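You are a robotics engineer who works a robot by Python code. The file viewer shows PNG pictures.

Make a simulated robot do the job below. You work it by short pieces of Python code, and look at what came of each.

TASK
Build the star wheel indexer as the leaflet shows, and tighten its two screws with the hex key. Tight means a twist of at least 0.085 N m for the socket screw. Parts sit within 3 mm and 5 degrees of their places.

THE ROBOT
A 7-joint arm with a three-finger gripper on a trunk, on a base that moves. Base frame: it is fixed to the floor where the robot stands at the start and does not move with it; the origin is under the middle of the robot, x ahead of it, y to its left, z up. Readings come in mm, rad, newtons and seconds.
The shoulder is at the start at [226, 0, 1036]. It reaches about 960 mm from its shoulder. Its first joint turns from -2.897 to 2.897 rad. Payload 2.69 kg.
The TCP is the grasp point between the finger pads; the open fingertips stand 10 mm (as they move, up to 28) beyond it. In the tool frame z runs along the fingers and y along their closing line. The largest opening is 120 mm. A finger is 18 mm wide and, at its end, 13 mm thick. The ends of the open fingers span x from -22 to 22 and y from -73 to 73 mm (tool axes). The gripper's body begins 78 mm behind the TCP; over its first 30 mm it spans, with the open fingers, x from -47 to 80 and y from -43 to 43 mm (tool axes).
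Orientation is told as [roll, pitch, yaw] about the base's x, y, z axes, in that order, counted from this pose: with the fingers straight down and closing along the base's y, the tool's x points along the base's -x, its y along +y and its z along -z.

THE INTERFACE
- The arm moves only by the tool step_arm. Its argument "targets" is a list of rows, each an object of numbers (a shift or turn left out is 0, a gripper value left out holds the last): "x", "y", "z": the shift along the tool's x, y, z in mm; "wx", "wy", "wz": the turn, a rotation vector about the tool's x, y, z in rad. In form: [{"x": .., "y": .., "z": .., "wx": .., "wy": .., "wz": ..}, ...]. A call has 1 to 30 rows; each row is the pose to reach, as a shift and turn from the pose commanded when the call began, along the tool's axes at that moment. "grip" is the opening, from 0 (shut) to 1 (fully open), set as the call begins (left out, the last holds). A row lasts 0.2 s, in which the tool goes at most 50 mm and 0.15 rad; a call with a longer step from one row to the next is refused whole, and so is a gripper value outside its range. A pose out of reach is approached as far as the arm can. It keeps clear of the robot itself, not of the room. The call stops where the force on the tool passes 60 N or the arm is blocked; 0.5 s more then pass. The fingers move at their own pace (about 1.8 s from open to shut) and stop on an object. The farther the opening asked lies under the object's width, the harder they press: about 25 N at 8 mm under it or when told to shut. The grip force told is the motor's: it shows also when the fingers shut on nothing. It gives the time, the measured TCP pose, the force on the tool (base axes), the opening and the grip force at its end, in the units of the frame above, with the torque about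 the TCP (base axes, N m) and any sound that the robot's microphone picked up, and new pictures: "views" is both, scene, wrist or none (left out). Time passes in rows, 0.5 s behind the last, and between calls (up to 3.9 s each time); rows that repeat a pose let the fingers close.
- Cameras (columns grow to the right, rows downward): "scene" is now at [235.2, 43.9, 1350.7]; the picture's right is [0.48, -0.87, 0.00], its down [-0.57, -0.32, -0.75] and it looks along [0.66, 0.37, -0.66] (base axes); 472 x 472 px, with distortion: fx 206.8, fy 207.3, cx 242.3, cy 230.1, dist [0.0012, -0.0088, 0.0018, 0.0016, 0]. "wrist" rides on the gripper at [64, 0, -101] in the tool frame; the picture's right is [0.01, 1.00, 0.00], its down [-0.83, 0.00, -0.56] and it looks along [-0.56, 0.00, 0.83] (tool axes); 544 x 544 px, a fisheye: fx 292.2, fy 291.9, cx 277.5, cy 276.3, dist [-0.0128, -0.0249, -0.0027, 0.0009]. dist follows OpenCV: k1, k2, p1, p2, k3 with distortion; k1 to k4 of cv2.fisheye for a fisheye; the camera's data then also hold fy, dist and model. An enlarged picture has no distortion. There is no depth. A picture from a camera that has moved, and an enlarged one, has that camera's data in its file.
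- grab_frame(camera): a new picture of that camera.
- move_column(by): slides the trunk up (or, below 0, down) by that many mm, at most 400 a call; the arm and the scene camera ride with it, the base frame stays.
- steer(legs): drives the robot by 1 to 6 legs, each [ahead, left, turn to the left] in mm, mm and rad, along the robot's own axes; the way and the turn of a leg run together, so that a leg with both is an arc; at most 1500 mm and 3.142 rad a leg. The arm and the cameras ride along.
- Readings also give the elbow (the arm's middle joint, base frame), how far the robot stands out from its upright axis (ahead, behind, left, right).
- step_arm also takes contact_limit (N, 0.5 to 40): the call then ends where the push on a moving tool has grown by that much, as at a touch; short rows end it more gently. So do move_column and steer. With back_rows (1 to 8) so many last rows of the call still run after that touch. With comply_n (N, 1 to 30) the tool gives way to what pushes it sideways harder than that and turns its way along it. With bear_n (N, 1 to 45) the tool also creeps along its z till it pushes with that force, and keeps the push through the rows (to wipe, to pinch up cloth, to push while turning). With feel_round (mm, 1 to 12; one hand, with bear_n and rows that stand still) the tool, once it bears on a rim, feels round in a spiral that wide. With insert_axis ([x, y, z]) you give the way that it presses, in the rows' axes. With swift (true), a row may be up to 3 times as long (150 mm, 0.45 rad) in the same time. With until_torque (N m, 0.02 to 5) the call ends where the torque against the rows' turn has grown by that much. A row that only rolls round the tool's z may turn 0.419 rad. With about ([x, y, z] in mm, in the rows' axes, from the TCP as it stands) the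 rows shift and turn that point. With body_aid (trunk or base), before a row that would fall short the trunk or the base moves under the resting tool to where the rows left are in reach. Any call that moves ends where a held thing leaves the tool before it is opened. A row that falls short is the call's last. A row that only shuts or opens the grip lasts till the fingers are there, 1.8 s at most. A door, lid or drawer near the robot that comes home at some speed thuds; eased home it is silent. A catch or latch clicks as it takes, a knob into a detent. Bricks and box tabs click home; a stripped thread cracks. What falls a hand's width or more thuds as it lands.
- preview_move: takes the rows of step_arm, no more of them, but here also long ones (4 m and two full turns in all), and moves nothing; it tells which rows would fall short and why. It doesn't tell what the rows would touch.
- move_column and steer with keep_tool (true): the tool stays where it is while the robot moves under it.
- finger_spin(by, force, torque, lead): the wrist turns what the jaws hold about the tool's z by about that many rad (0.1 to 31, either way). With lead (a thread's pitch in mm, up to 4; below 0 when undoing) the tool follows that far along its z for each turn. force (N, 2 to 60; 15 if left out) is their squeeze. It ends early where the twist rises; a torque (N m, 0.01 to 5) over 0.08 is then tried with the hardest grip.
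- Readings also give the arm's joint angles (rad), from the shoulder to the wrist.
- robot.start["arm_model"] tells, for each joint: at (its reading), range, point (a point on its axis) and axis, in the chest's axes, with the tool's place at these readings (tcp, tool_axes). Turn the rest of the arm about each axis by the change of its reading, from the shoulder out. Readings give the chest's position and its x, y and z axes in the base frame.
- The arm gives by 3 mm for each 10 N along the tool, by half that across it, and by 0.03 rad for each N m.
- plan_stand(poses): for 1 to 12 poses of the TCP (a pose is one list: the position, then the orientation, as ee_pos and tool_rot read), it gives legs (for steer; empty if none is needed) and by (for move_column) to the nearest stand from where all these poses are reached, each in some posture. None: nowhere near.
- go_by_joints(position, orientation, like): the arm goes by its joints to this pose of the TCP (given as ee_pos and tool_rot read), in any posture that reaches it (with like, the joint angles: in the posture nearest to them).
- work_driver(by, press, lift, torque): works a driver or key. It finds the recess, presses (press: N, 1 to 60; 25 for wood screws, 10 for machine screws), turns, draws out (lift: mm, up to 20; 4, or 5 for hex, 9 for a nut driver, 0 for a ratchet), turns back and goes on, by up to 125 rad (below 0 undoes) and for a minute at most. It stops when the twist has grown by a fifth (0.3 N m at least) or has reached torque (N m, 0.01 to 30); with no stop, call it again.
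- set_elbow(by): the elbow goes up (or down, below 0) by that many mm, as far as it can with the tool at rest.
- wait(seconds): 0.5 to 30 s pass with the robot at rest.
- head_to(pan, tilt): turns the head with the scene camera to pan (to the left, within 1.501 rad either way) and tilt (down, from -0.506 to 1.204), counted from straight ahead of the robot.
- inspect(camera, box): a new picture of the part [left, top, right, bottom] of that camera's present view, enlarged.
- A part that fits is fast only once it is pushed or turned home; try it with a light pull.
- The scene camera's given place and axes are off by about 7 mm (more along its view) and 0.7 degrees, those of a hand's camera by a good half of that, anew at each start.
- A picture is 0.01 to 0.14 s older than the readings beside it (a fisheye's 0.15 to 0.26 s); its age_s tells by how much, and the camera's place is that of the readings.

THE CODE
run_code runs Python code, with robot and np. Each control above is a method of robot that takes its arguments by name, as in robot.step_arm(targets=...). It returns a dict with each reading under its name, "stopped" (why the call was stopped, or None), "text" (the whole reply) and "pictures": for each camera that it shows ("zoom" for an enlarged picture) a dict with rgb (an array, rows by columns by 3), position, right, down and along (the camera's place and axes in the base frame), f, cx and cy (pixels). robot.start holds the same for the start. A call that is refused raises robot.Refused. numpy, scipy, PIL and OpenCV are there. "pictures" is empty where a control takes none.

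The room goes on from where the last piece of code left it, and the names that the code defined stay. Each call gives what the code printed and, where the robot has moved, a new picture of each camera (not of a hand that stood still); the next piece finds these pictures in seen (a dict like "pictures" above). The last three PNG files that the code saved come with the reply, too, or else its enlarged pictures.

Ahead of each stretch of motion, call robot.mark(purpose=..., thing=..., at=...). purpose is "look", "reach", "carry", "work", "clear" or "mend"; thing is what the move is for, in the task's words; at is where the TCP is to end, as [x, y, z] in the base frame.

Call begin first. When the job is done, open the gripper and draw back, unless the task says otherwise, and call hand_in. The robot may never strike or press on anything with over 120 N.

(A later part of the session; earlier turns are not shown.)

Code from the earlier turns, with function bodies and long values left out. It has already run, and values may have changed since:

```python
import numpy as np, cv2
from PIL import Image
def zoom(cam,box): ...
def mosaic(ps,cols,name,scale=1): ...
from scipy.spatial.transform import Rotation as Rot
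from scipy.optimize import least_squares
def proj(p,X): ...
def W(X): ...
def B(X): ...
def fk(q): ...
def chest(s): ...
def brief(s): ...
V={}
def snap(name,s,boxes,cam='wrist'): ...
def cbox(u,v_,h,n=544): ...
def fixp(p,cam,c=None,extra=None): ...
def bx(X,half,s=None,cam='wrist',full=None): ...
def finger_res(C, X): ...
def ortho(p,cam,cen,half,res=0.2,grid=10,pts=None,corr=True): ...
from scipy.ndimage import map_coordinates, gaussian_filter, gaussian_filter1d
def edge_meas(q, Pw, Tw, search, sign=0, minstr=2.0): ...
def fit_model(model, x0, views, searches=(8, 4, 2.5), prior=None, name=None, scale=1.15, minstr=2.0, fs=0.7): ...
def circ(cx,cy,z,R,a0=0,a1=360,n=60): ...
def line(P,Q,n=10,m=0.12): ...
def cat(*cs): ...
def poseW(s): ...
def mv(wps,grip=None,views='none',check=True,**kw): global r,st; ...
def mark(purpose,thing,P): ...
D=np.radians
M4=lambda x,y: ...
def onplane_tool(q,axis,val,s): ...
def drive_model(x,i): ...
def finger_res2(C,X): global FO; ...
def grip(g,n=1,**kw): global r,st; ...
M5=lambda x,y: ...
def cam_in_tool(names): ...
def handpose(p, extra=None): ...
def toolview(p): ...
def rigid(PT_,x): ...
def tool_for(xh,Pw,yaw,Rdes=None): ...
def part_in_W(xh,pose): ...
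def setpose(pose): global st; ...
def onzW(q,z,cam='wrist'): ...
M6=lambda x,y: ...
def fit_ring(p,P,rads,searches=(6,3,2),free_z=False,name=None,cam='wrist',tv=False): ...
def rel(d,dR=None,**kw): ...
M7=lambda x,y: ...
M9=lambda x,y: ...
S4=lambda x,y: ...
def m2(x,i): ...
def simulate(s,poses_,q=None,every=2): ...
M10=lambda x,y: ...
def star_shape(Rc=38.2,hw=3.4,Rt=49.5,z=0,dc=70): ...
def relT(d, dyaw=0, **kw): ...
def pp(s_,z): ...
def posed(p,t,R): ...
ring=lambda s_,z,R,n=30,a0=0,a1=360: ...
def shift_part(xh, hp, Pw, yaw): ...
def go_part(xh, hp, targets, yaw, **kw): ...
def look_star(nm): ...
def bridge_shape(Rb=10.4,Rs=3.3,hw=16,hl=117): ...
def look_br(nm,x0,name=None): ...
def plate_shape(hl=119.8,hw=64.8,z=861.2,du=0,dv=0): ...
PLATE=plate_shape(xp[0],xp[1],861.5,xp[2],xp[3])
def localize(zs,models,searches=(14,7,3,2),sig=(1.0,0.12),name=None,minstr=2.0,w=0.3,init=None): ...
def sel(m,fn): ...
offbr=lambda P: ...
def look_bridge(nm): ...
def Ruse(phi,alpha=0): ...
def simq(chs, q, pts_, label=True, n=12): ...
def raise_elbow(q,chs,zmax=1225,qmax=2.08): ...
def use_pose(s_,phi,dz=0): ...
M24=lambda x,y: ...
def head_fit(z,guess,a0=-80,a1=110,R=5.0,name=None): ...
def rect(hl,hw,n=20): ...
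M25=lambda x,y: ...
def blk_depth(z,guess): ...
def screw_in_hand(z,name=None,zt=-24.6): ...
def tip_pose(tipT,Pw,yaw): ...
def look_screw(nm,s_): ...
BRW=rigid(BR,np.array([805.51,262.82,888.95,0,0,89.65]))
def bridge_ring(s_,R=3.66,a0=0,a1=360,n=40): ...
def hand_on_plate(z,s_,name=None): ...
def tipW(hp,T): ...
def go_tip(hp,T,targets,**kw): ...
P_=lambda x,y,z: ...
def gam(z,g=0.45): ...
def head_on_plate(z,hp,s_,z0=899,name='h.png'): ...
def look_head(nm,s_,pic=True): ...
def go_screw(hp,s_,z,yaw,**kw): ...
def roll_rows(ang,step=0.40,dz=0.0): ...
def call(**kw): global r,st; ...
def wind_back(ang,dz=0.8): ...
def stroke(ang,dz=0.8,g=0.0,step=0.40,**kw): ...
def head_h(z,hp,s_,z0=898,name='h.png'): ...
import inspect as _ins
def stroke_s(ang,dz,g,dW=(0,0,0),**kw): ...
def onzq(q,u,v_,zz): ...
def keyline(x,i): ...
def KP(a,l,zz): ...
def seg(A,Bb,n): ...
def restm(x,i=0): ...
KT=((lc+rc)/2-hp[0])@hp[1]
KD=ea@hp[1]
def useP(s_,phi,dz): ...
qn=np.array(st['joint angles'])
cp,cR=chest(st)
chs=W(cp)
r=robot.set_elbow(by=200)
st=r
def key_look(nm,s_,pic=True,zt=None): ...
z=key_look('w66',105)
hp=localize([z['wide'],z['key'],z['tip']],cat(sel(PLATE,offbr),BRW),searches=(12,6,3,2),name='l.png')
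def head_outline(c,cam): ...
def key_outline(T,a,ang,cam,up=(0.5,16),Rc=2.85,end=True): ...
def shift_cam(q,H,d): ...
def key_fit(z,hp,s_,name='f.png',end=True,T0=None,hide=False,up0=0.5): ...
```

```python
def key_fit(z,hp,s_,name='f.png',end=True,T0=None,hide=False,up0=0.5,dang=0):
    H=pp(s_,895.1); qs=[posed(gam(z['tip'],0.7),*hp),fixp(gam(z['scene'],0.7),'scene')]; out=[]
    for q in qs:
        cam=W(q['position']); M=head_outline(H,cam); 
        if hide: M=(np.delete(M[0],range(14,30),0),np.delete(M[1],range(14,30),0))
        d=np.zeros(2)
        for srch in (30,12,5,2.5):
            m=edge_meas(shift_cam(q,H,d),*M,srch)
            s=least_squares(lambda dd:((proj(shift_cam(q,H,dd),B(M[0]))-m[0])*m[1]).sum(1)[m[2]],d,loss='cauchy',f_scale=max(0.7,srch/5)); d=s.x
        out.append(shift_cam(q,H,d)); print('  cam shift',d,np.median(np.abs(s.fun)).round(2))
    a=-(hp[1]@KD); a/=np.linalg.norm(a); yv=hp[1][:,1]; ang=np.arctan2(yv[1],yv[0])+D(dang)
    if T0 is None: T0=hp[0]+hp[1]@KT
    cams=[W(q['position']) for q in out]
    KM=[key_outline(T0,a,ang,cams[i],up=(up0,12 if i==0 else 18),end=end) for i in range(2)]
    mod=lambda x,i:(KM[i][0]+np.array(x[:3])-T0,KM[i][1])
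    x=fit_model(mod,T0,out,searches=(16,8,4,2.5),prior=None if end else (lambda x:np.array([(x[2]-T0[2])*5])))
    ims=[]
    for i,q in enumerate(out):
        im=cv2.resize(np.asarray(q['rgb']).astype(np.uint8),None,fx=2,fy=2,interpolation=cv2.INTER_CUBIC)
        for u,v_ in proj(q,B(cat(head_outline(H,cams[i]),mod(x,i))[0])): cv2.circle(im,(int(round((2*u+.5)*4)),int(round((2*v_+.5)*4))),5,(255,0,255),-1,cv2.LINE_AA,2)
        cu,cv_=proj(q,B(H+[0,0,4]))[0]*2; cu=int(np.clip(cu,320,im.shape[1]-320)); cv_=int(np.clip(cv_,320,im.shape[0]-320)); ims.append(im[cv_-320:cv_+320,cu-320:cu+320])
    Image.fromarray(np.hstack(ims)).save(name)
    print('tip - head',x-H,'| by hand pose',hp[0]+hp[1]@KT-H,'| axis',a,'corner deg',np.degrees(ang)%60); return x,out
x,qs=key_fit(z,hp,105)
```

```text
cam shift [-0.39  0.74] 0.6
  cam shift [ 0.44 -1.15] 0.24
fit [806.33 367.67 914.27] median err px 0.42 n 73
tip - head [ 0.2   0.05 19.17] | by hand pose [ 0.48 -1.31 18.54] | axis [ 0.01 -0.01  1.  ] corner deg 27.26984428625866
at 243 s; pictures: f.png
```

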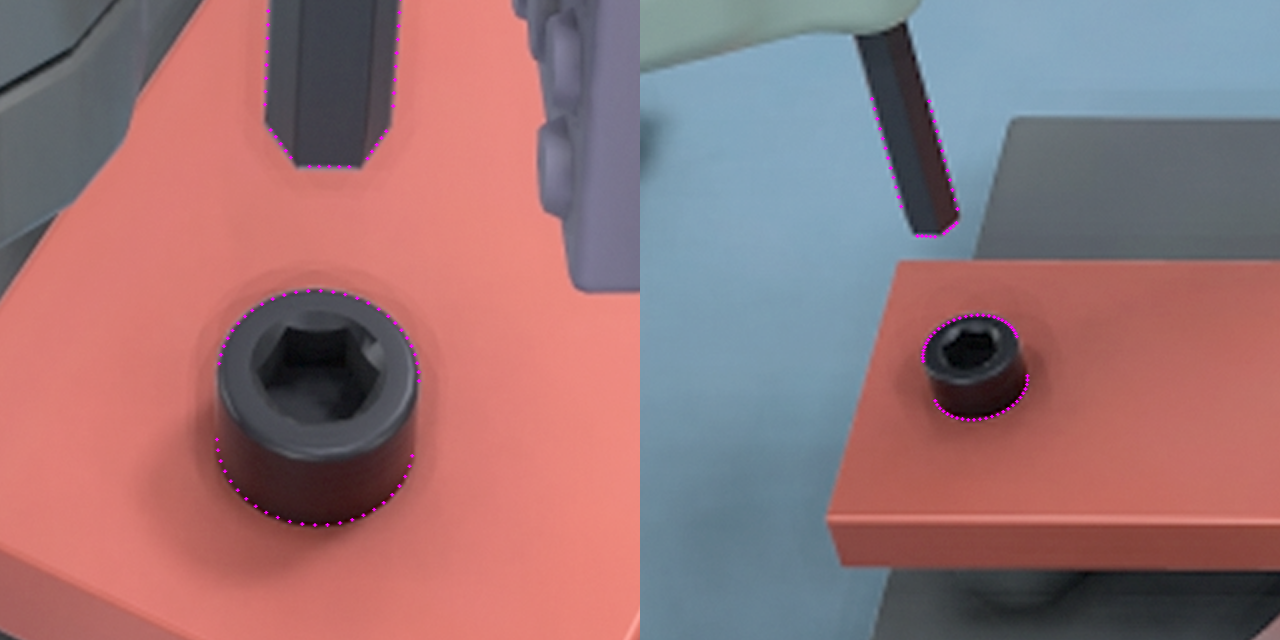

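```python
rel(pp(105,897.1)-x,vmax=7,acc=5,check=False)
z=key_look('w67',105,pic=False)
KMOD=cat(sel(PLATE,offbr),BRW)
hp=localize([z['wide'],z['key'],z['tip']],KMOD,searches=(12,6,3,2))
mosaic([gam(z['tip'],0.7),gam(z['scene'],0.7)],2,'a.png',1.15)
x,qs=key_fit(z,hp,105,hide=True,end=False,up0=3,T0=hp[0]+hp[1]@KT+[-0.3,1.3,0.6])
```

```text
t 244.3 stop None | tcpW [797.51 387.16 965.  ] rpyW(deg) [  0.34  81.53 118.2 ] | w 5.9 gf 23.4 | F_W [-0.29  0.06 -0.1 ] T_W [ 0.02 -0.02  0.03] | elbW [ 325.  557. 1031.] q [-1.84  1.58  1.65  1.84  0.14  1.08  1.58] chestz 1028.8
loc [1.21 0.76 0.25 0.22 0.05 0.41] median px 0.52 330
  cam shift [-0.21  0.17] 0.26
  cam shift [ 0.41 -1.19] 0.2
fit [807.23 368.79 899.07] median err px 0.47 n 49
tip - head [1.09 1.17 3.97] | by hand pose [ 1.46 -0.    3.37] | axis [ 0.01 -0.01  1.  ] corner deg 27.18469555819351
at 244 s; pictures: scene, wrist, a.png, f.png
```

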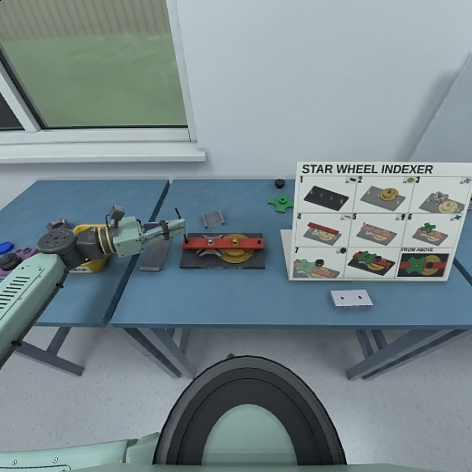

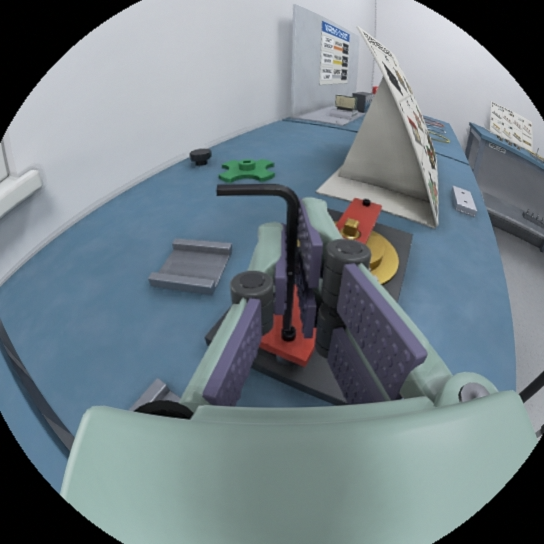

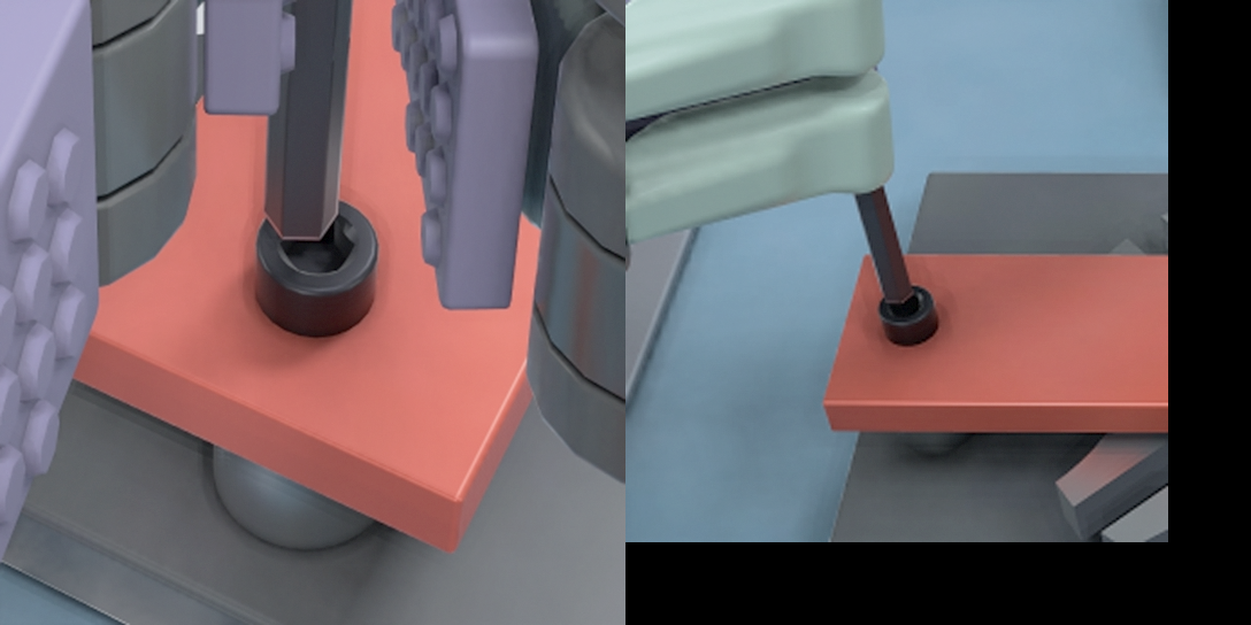

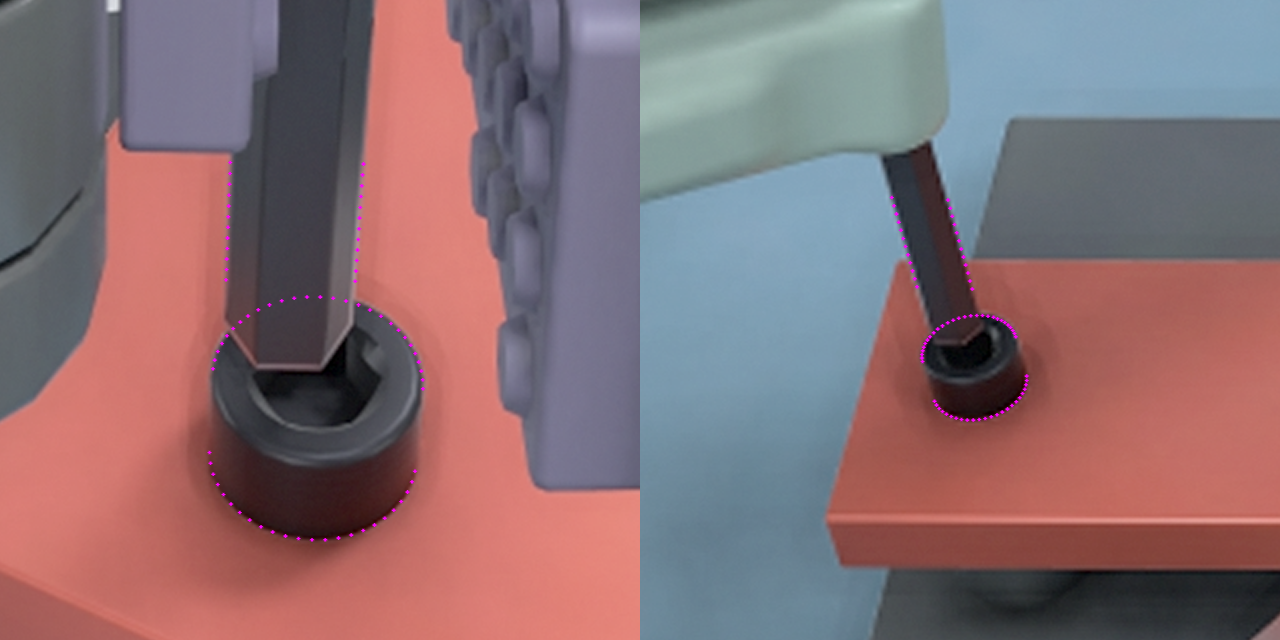

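```python
rel(pp(105,896.3)-x,vmax=2,acc=2,check=False)
z=key_look('w68',105,pic=False)
hp=localize([z['wide'],z['key'],z['tip']],KMOD,searches=(12,6,3,2))
x,qs=key_fit(z,hp,105,hide=True,end=False,up0=4,T0=hp[0]+hp[1]@KT+[-0.3,1.3,0.6])
```

```text
t 245.1 stop None | tcpW [795.18 384.27 961.9 ] rpyW(deg) [  0.11  81.47 117.91] | w 5.9 gf 24.5 | F_W [ 0.46 -1.22  0.5 ] T_W [ 0.01 -0.03  0.01] | elbW [ 328.  559. 1027.] q [-1.84  1.58  1.66  1.85  0.14  1.08  1.59] chestz 1028.8
loc [ 0.25 -0.41  0.92  0.14  0.2   0.36] median px 0.54 312
  cam shift [-0.18  0.22] 0.43
  cam shift [ 0.4  -1.12] 0.03
fit [805.91 367.47 896.63] median err px 0.73 n 49
tip - head [-0.22 -0.14  1.53] | by hand pose [-0.07 -0.78  0.93] | axis [ 0.01 -0.01  1.  ] corner deg 27.260844280003397
at 245 s; pictures: scene, wrist, f.png
```

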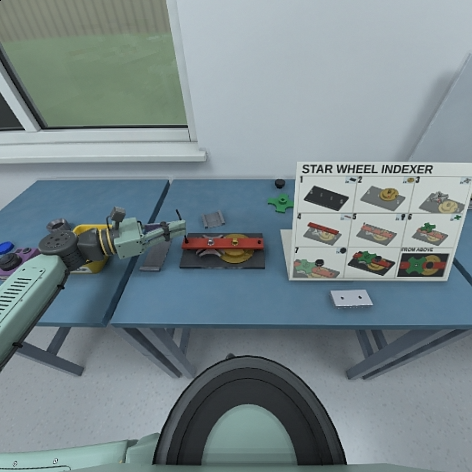

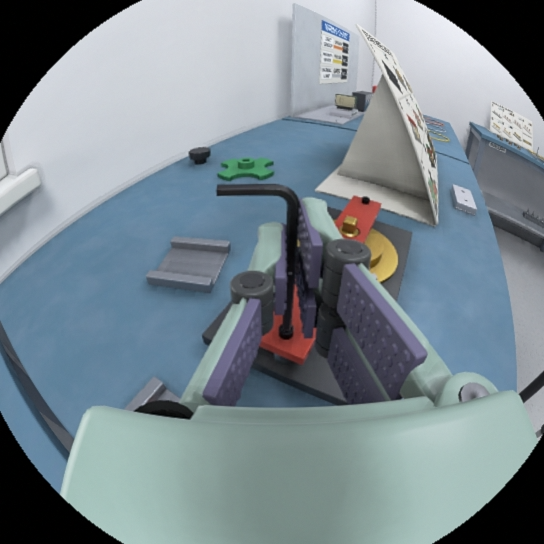

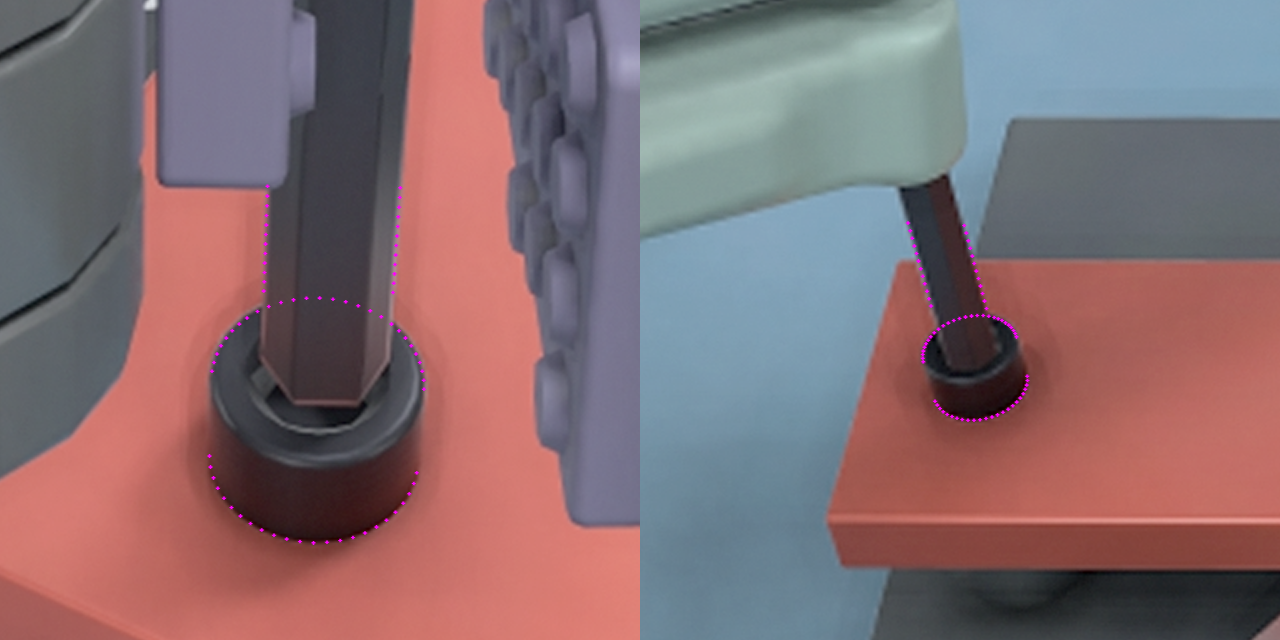

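```python
t,R=poseW(st)
mv([(t+[0.2,0.12,-0.8],R),(t+[0.2,0.12,-6.0],R)],vmax=1.0,acc=2,blend=0.5,contact_limit=3,check=False)
z=key_look('w69',105,pic=False)
hp=localize([z['wide'],z['key'],z['tip']],KMOD,searches=(12,6,3,2))
x,qs=key_fit(z,hp,105,hide=True,end=False,up0=8,T0=hp[0]+hp[1]@KT+[-0.2,0.8,0.6])
```

```text
t 246.6 stop stopped in row 5: the force on the tool changed by as much as was asked; the commanded pose now lies on the row's line, as far along as the tool got | tcpW [794.95 386.16 958.7 ] rpyW(deg) [ -0.86  81.59 117.  ] | w 5.9 gf 24.5 | F_W [ 1.02 -0.01  1.1 ] T_W [ 0.02 -0.06  0.03] | elbW [ 329.  556. 1023.] q [-1.84  1.57  1.66  1.85  0.15  1.08  1.59] chestz 1028.7
  >> ["stopped in row 5: the force on the tool changed by as much as was asked; the commanded pose now lies on the row's line, as far along as the tool got"]
loc [ 0.26  0.41 -1.53  0.29  0.12  0.42] median px 0.51 298
  cam shift [-0.2   0.24] 0.38
  cam shift [ 0.39 -1.22] 0.24
fit [806.07 367.52 891.73] median err px 0.77 n 48
tip - head [-0.07 -0.1  -3.37] | by hand pose [-0.13 -0.91 -3.97] | axis [ 0.01 -0.01  1.  ] corner deg 27.28300627600092
at 247 s; pictures: scene, wrist, f.png
```

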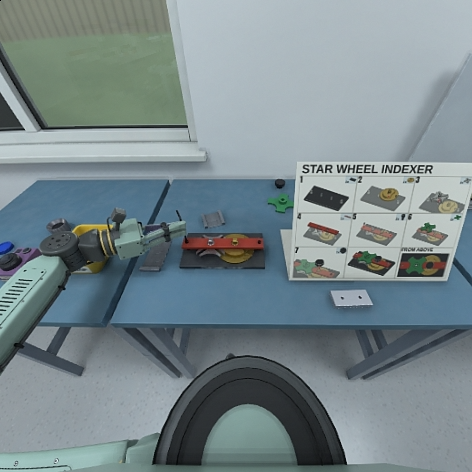

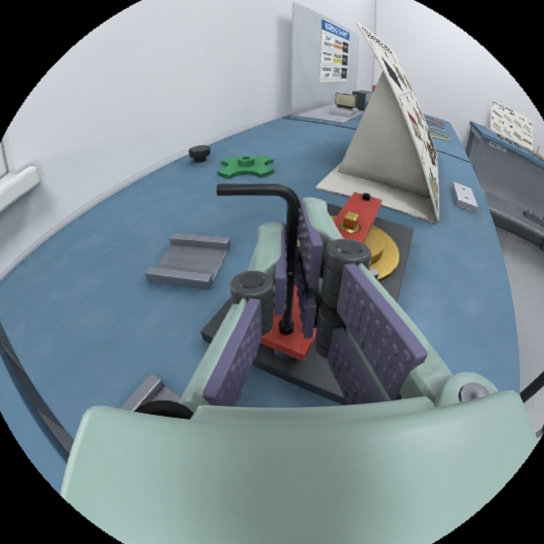

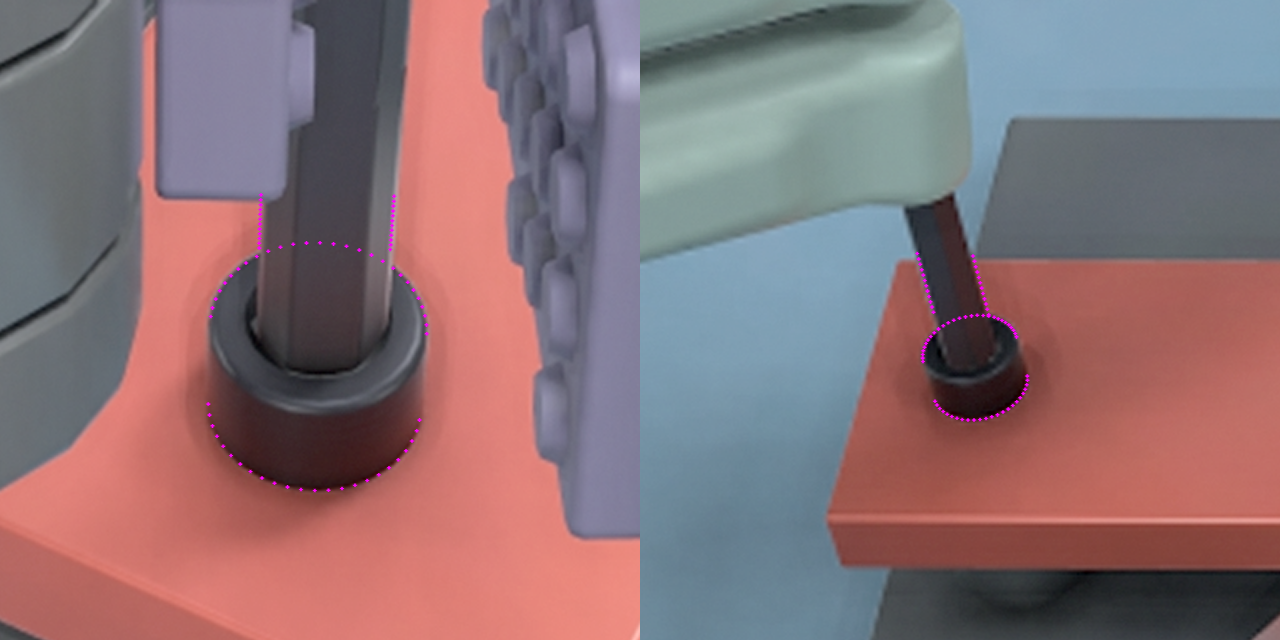

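```python
def tq(s):
    t,R=poseW(s); F=W(s['force']); T=W(s['ft_torque']); rr=-(R@KT)/1000
    return T[2]+np.cross(rr,F)[2]
def key_turn(deg,step=0.035,down=0.0,dW=(0,0,0),**kw):
    t,R=poseW(st); n=max(2,int(np.ceil(abs(D(deg))/step))); ax=R.T@np.array([0,0,-1.]); sh=R.T@(np.array(dW,float)+[0,0,-down]); rows=[]
    for k in range(1,n+1):
        w=ax*D(deg)*k/n; s_=sh*min(1,k/2)
        rows.append(dict(x=float(s_[0]),y=float(s_[1]),z=float(s_[2]),wx=float(w[0]),wy=float(w[1]),wz=float(w[2])))
    call(targets=rows,about=[float(a) for a in KT],**kw)
    t,R=poseW(st); print('   phi',np.degrees(np.arctan2(R[1,2],R[0,2])).round(1),'torque on key axis',tq(st).round(3))
def short_pts(rho):
    k=KD/np.linalg.norm(KD); b=KT-k*92.8; e=np.array([0,-1.,0]); e-=k*(e@k); e=Rot.from_rotvec(k*rho).apply(e)
    return np.array([b+e*l for l in (14,18,22,26,30)])
def key_roll(zs):
    q=posed(zs,np.zeros(3),np.eye(3)); g=np.asarray(zs['rgb']).astype(float).max(2); out=[]
    best=None
    for rho in np.radians(np.arange(-50,50,0.25)):
        P=short_pts(rho); uv=proj(q,B(P)); 
        dn=np.linspace(-22,22,23); sc=0
        for u,v_ in uv:
            inn=map_coordinates(g,[v_+dn,np.full(23,u)],order=1,mode='nearest').mean(); o=map_coordinates(g,[v_+np.r_[-34,-31,31,34],np.full(4,u)],order=1,mode='nearest').mean(); sc+=inn-0.5*o
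        if best is None or sc<best[0]: best=(sc,np.degrees(rho))
    return best[1]
print('roll before',key_roll(z['short']),key_roll(V['w66']['z']['short']),'torque',tq(st))
mark('work','left socket screw',useP(105,-85,0)[0])
key_turn(14,down=0.4,until_torque=0.12)
z=key_look('w70',105); print('roll',key_roll(z['short']))
```

```text
roll before -0.5 -1.0 torque 0.011663620837744713
t 248.2 stop None | tcpW [800.51 386.33 959.7 ] rpyW(deg) [  1.03  81.36 104.97] | w 5.9 gf 24.0 | F_W [ 0.33  1.57 -0.2 ] T_W [ 0.1  -0.07  0.02] | elbW [ 388.  561. 1022.] q [-1.68  1.56  1.65  1.64  0.15  1.36  1.61] chestz 1028.8
   phi -76.1 torque on key axis 0.006
roll -1.0
at 248 s; pictures: scene, wrist, a.png
```

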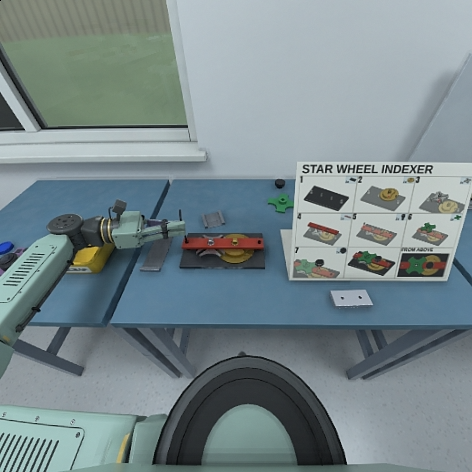

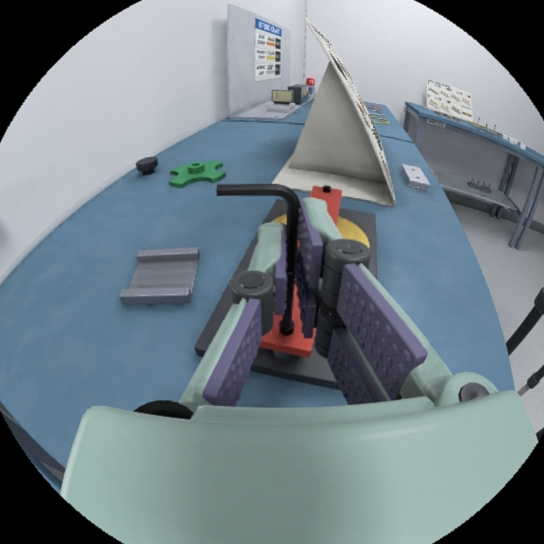

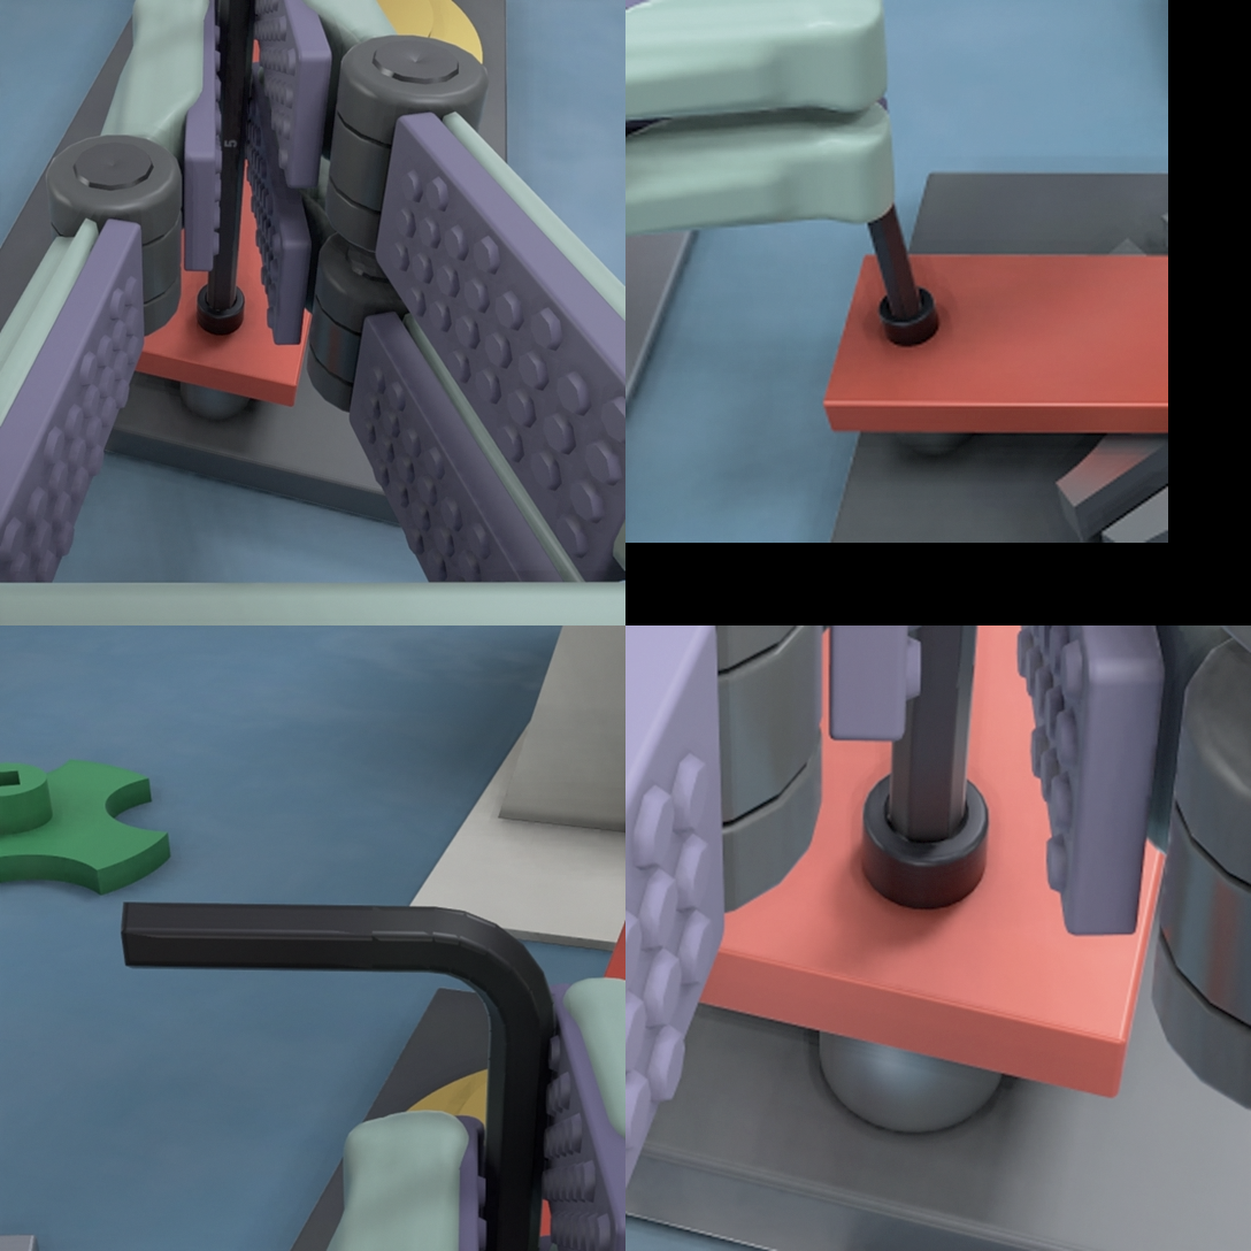

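```python
key_turn(14,down=0.3,until_torque=0.12)
z=key_look('w71',105); print('roll',key_roll(z['short']))
```

```text
t 249.9 stop None | tcpW [804.54 388.05 960.2 ] rpyW(deg) [-0.11 81.59 89.32] | w 5.9 gf 24.2 | F_W [-0.29  2.51  0.  ] T_W [0.11 0.01 0.01] | elbW [ 450.  558. 1021.] q [-1.5   1.53  1.64  1.43  0.18  1.64  1.66] chestz 1037.2
   phi -90.6 torque on key axis 0.016
roll -7.75
at 250 s; pictures: scene, wrist, a.png
```

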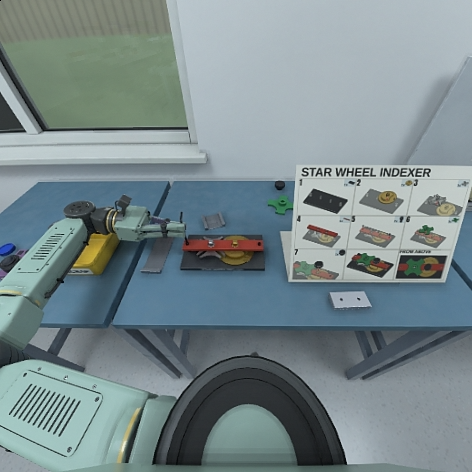

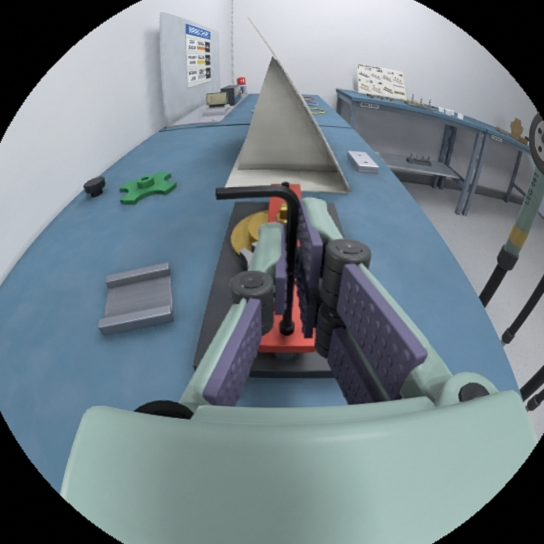

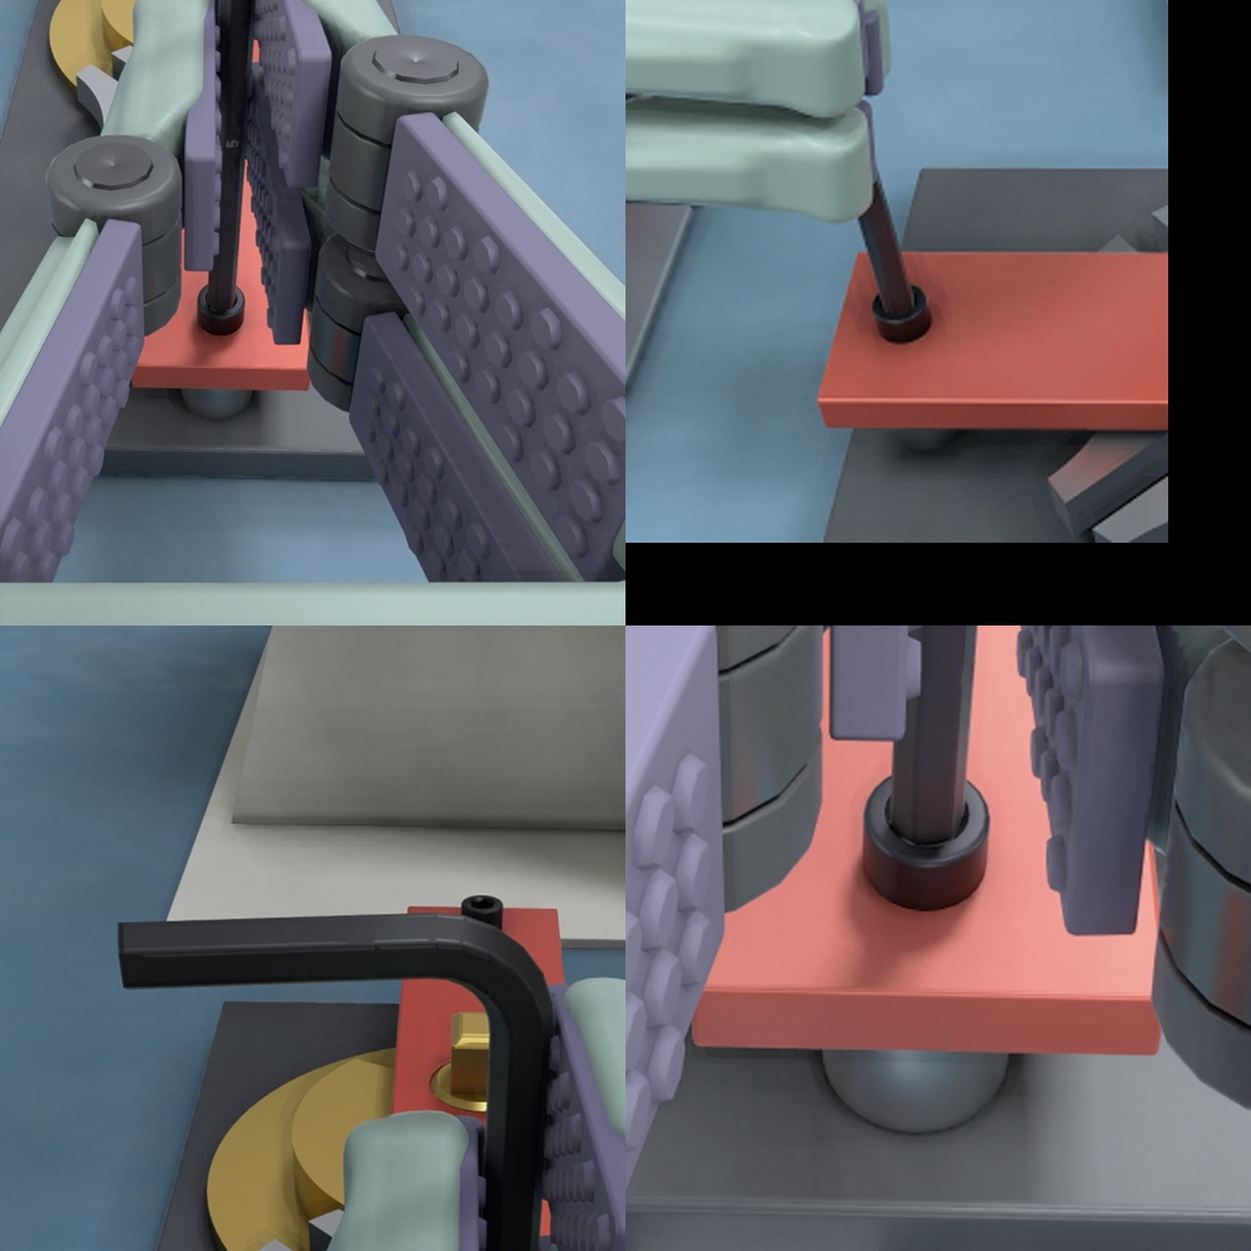

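```python
def tq_mean(n=4):
    global st,r
    o=[]
    for k in range(n):
        r=robot.wait(seconds=0.5); st=r; t,R=poseW(r); rr=-(R@KT)/1000; F=W(r['mean force']); o.append(W(r['ft_torque'])[2]+np.cross(rr,F)[2])
    print('torque on key axis',np.round(o,3),'mean',np.mean(o).round(3),'meanF',F); return np.mean(o)
tq_mean(4)
z=key_look('w72',105,pic=False); print('roll',key_roll(z['short']))
```

```text
torque on key axis [-0.01  0.04 -0.02  0.04] mean 0.009 meanF [-0.31  1.75 -1.3 ]
roll -24.000000000000004
at 252 s; pictures: scene, wrist, 617_zoom.png, 618_zoom.png, 620_zoom.png
```

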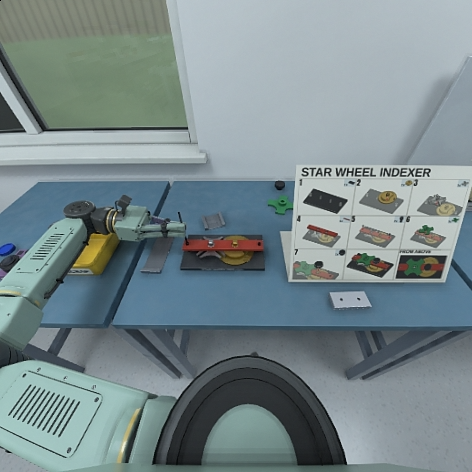

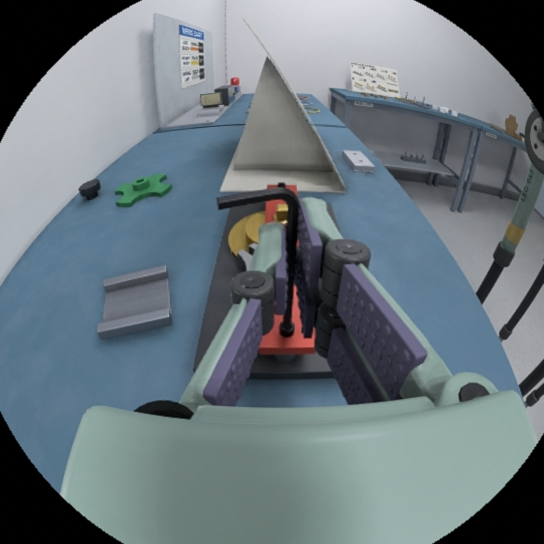

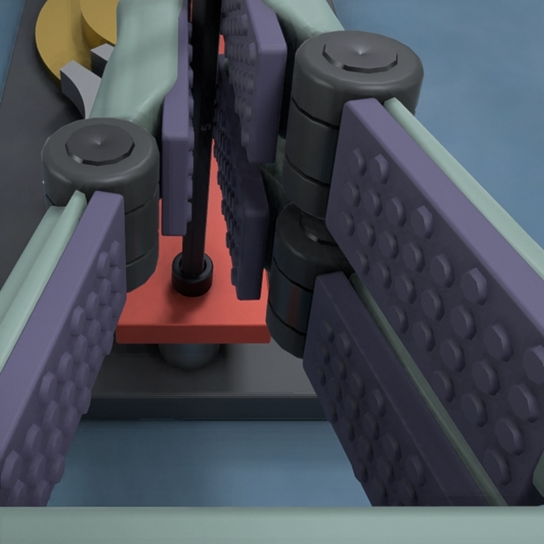

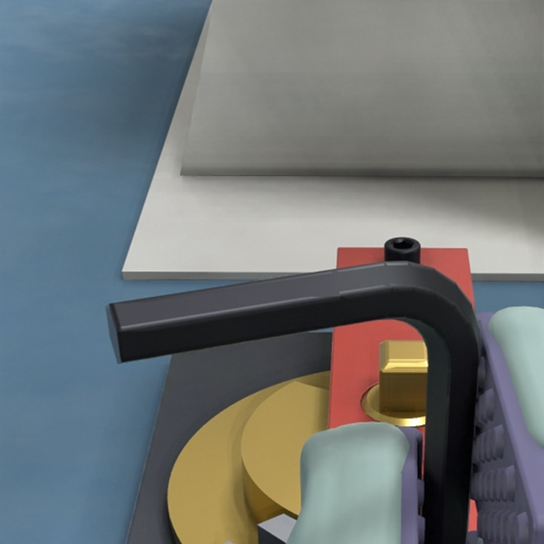

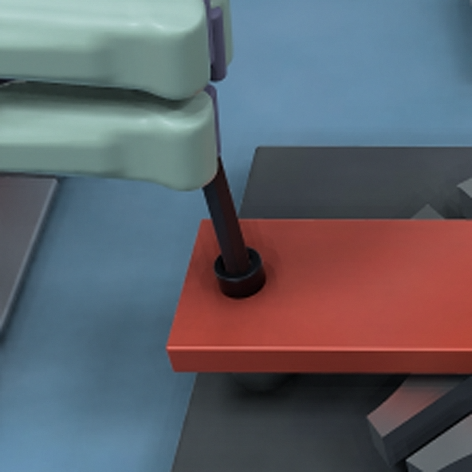

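```python
def key_go(phi_list,**kw):
    # [(shift of the tip in W, change of phi in deg), ...] about the key's axis
    t,R=poseW(st); T=t+R@KT; w=[]
    for dW,dp in phi_list:
        R2=Rot.from_euler('z',D(dp)).as_matrix()@R; w.append((T+np.array(dW,float)-R2@KT,R2))
    return w
t,R=poseW(st); phi=np.degrees(np.arctan2(R[1,2],R[0,2])); print(phi)
def key_rows(dphi,lift,n_lift=3,step=0.11,dW=(0,0,0),drop=0):
    t,R=poseW(st); ax=R.T@np.array([0,0,1.]); rows=[]
    def row(sh,a): 
        s_=R.T@np.array(sh,float); w=ax*a
        return dict(x=float(s_[0]),y=float(s_[1]),z=float(s_[2]),wx=float(w[0]),wy=float(w[1]),wz=float(w[2]))
    for k in np.linspace(0,1,n_lift+1)[1:]: rows.append(row([0,0,0.6*lift*k**1.3],0))
    n=int(np.ceil(abs(D(dphi))/step))+1; wv=np.ones(n); wv[0]=wv[-1]=0.5; c_=np.cumsum(wv)/wv.sum()
    for k in c_: rows.append(row(np.array([0,0,lift*(0.6+0.4*min(1,3*k))])+np.array(dW)*k,D(dphi)*k))
    return rows
rows=key_rows(-43-phi,14)
print(robot.preview_move(targets=rows,about=[float(a) for a in KT])['text'] if False else '')
qn=np.array(st['joint angles']); simq(W(chest(st)[0]),qn,[('back',*useP(105,-40,14))])
call(targets=rows,about=[float(a) for a in KT])
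z=key_look('w73',105); print('roll',key_roll(z['short']))
```

```text
-90.32151732605782

  back     [-2.07  1.57  1.66  2.17  0.19  0.6   1.49] elb [ 251.  532. 1033.] wr [ 611.  531. 1005.] leaf [377 475 300] err 0.0 q6min 0.6
t 254.8 stop None | tcpW [790.18 379.9  972.4 ] rpyW(deg) [ -0.57  81.65 136.42] | w 5.3 gf 24.2 | F_W [ 0.22  0.06 -0.4 ] T_W [-0.    0.03 -0.04] | elbW [ 257.  536. 1031.] q [-2.05  1.57  1.66  2.14  0.2   0.66  1.49] chestz 1038.3
roll -32.0
at 255 s; pictures: scene, wrist, a.png
```

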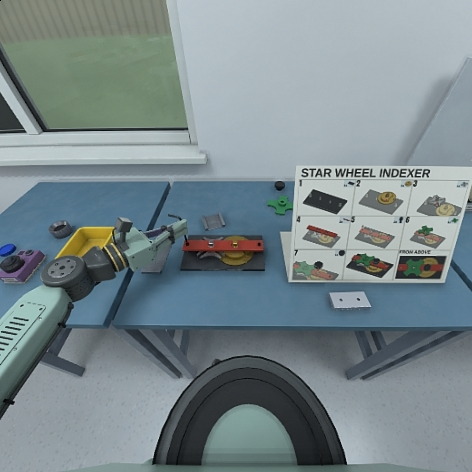

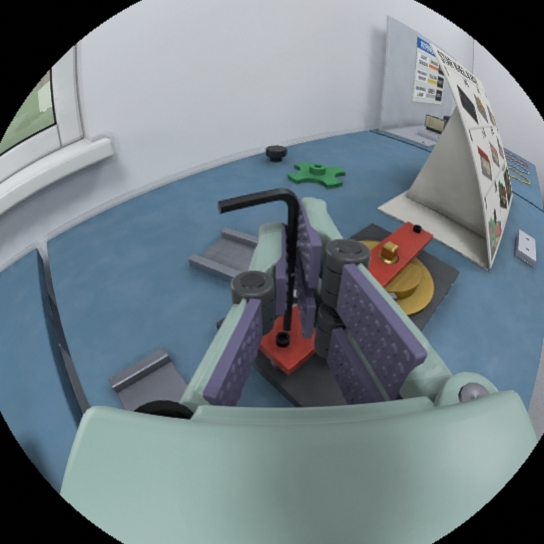

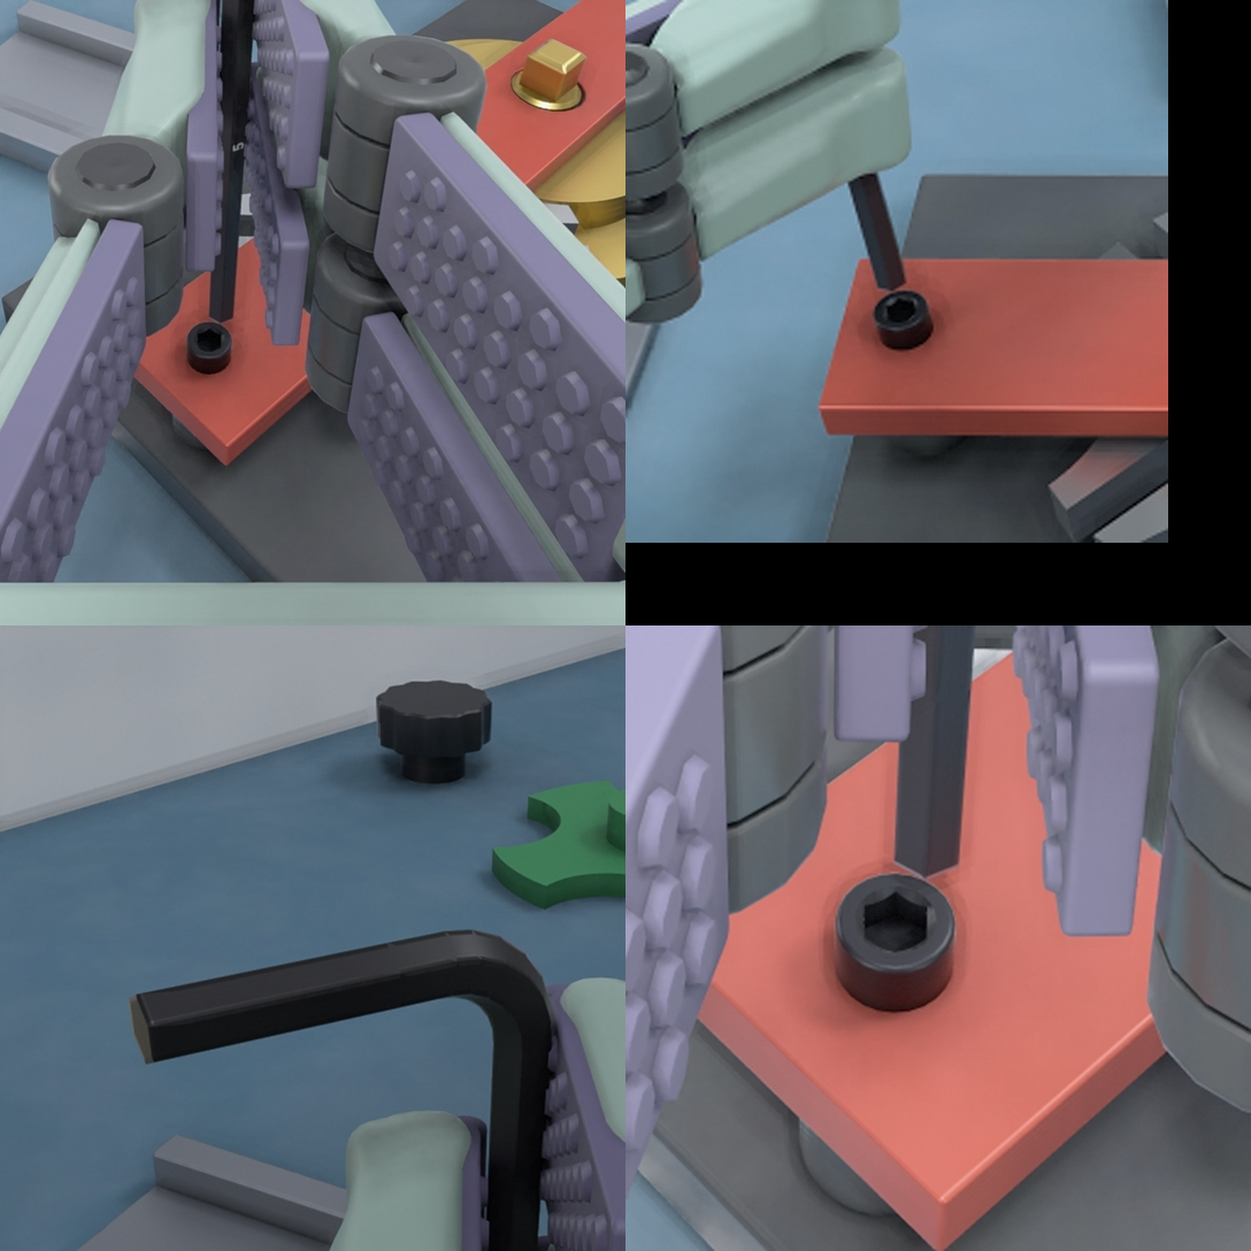

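```python
hp=localize([z['wide'],z['key'],z['tip']],KMOD,searches=(12,6,3,2))
x,qs=key_fit(z,hp,105,dang=31)
def sock_img(q,s_,name='h.png'):
    c_=pp(s_,894.6); im=ortho(q,'wrist',c_,7,0.025,grid=0,corr=False); n=im.shape[0]
    for a_ in range(0,360,10):
        f_=lambda R_:(int(n/2-np.sin(D(a_))*R_/0.025),int(n/2-np.cos(D(a_))*R_/0.025))
        cv2.line(im,f_(3.6),f_(4.4 if a_%30==0 else 4.0),(255,255,0),1)
        if a_%30==0: cv2.putText(im,str(a_),(f_(5.5)[0]-12,f_(5.5)[1]+5),0,0.5,(255,255,255),1)
    Image.fromarray(im).save(name)
sock_img(qs[0],105)
print('tip in tool',(x-hp[0])@hp[1],KT)
```

```text
loc [-0.25  0.26 -1.43  0.08  0.02  0.26] median px 0.54 309
  cam shift [-0.15  0.18] 0.25
  cam shift [ 0.27 -1.21] 0.23
fit [803.87 366.72 905.95] median err px 0.42 n 68
tip - head [-2.27 -0.9  10.85] | by hand pose [-0.91 -2.28  9.88] | axis [ 0.01 -0.01  1.  ] corner deg 17.373137928961384
tip in tool [-62.48  -0.36  28.15] [-63.15  -0.29  30.22]
at 255 s; pictures: f.png, h.png
```

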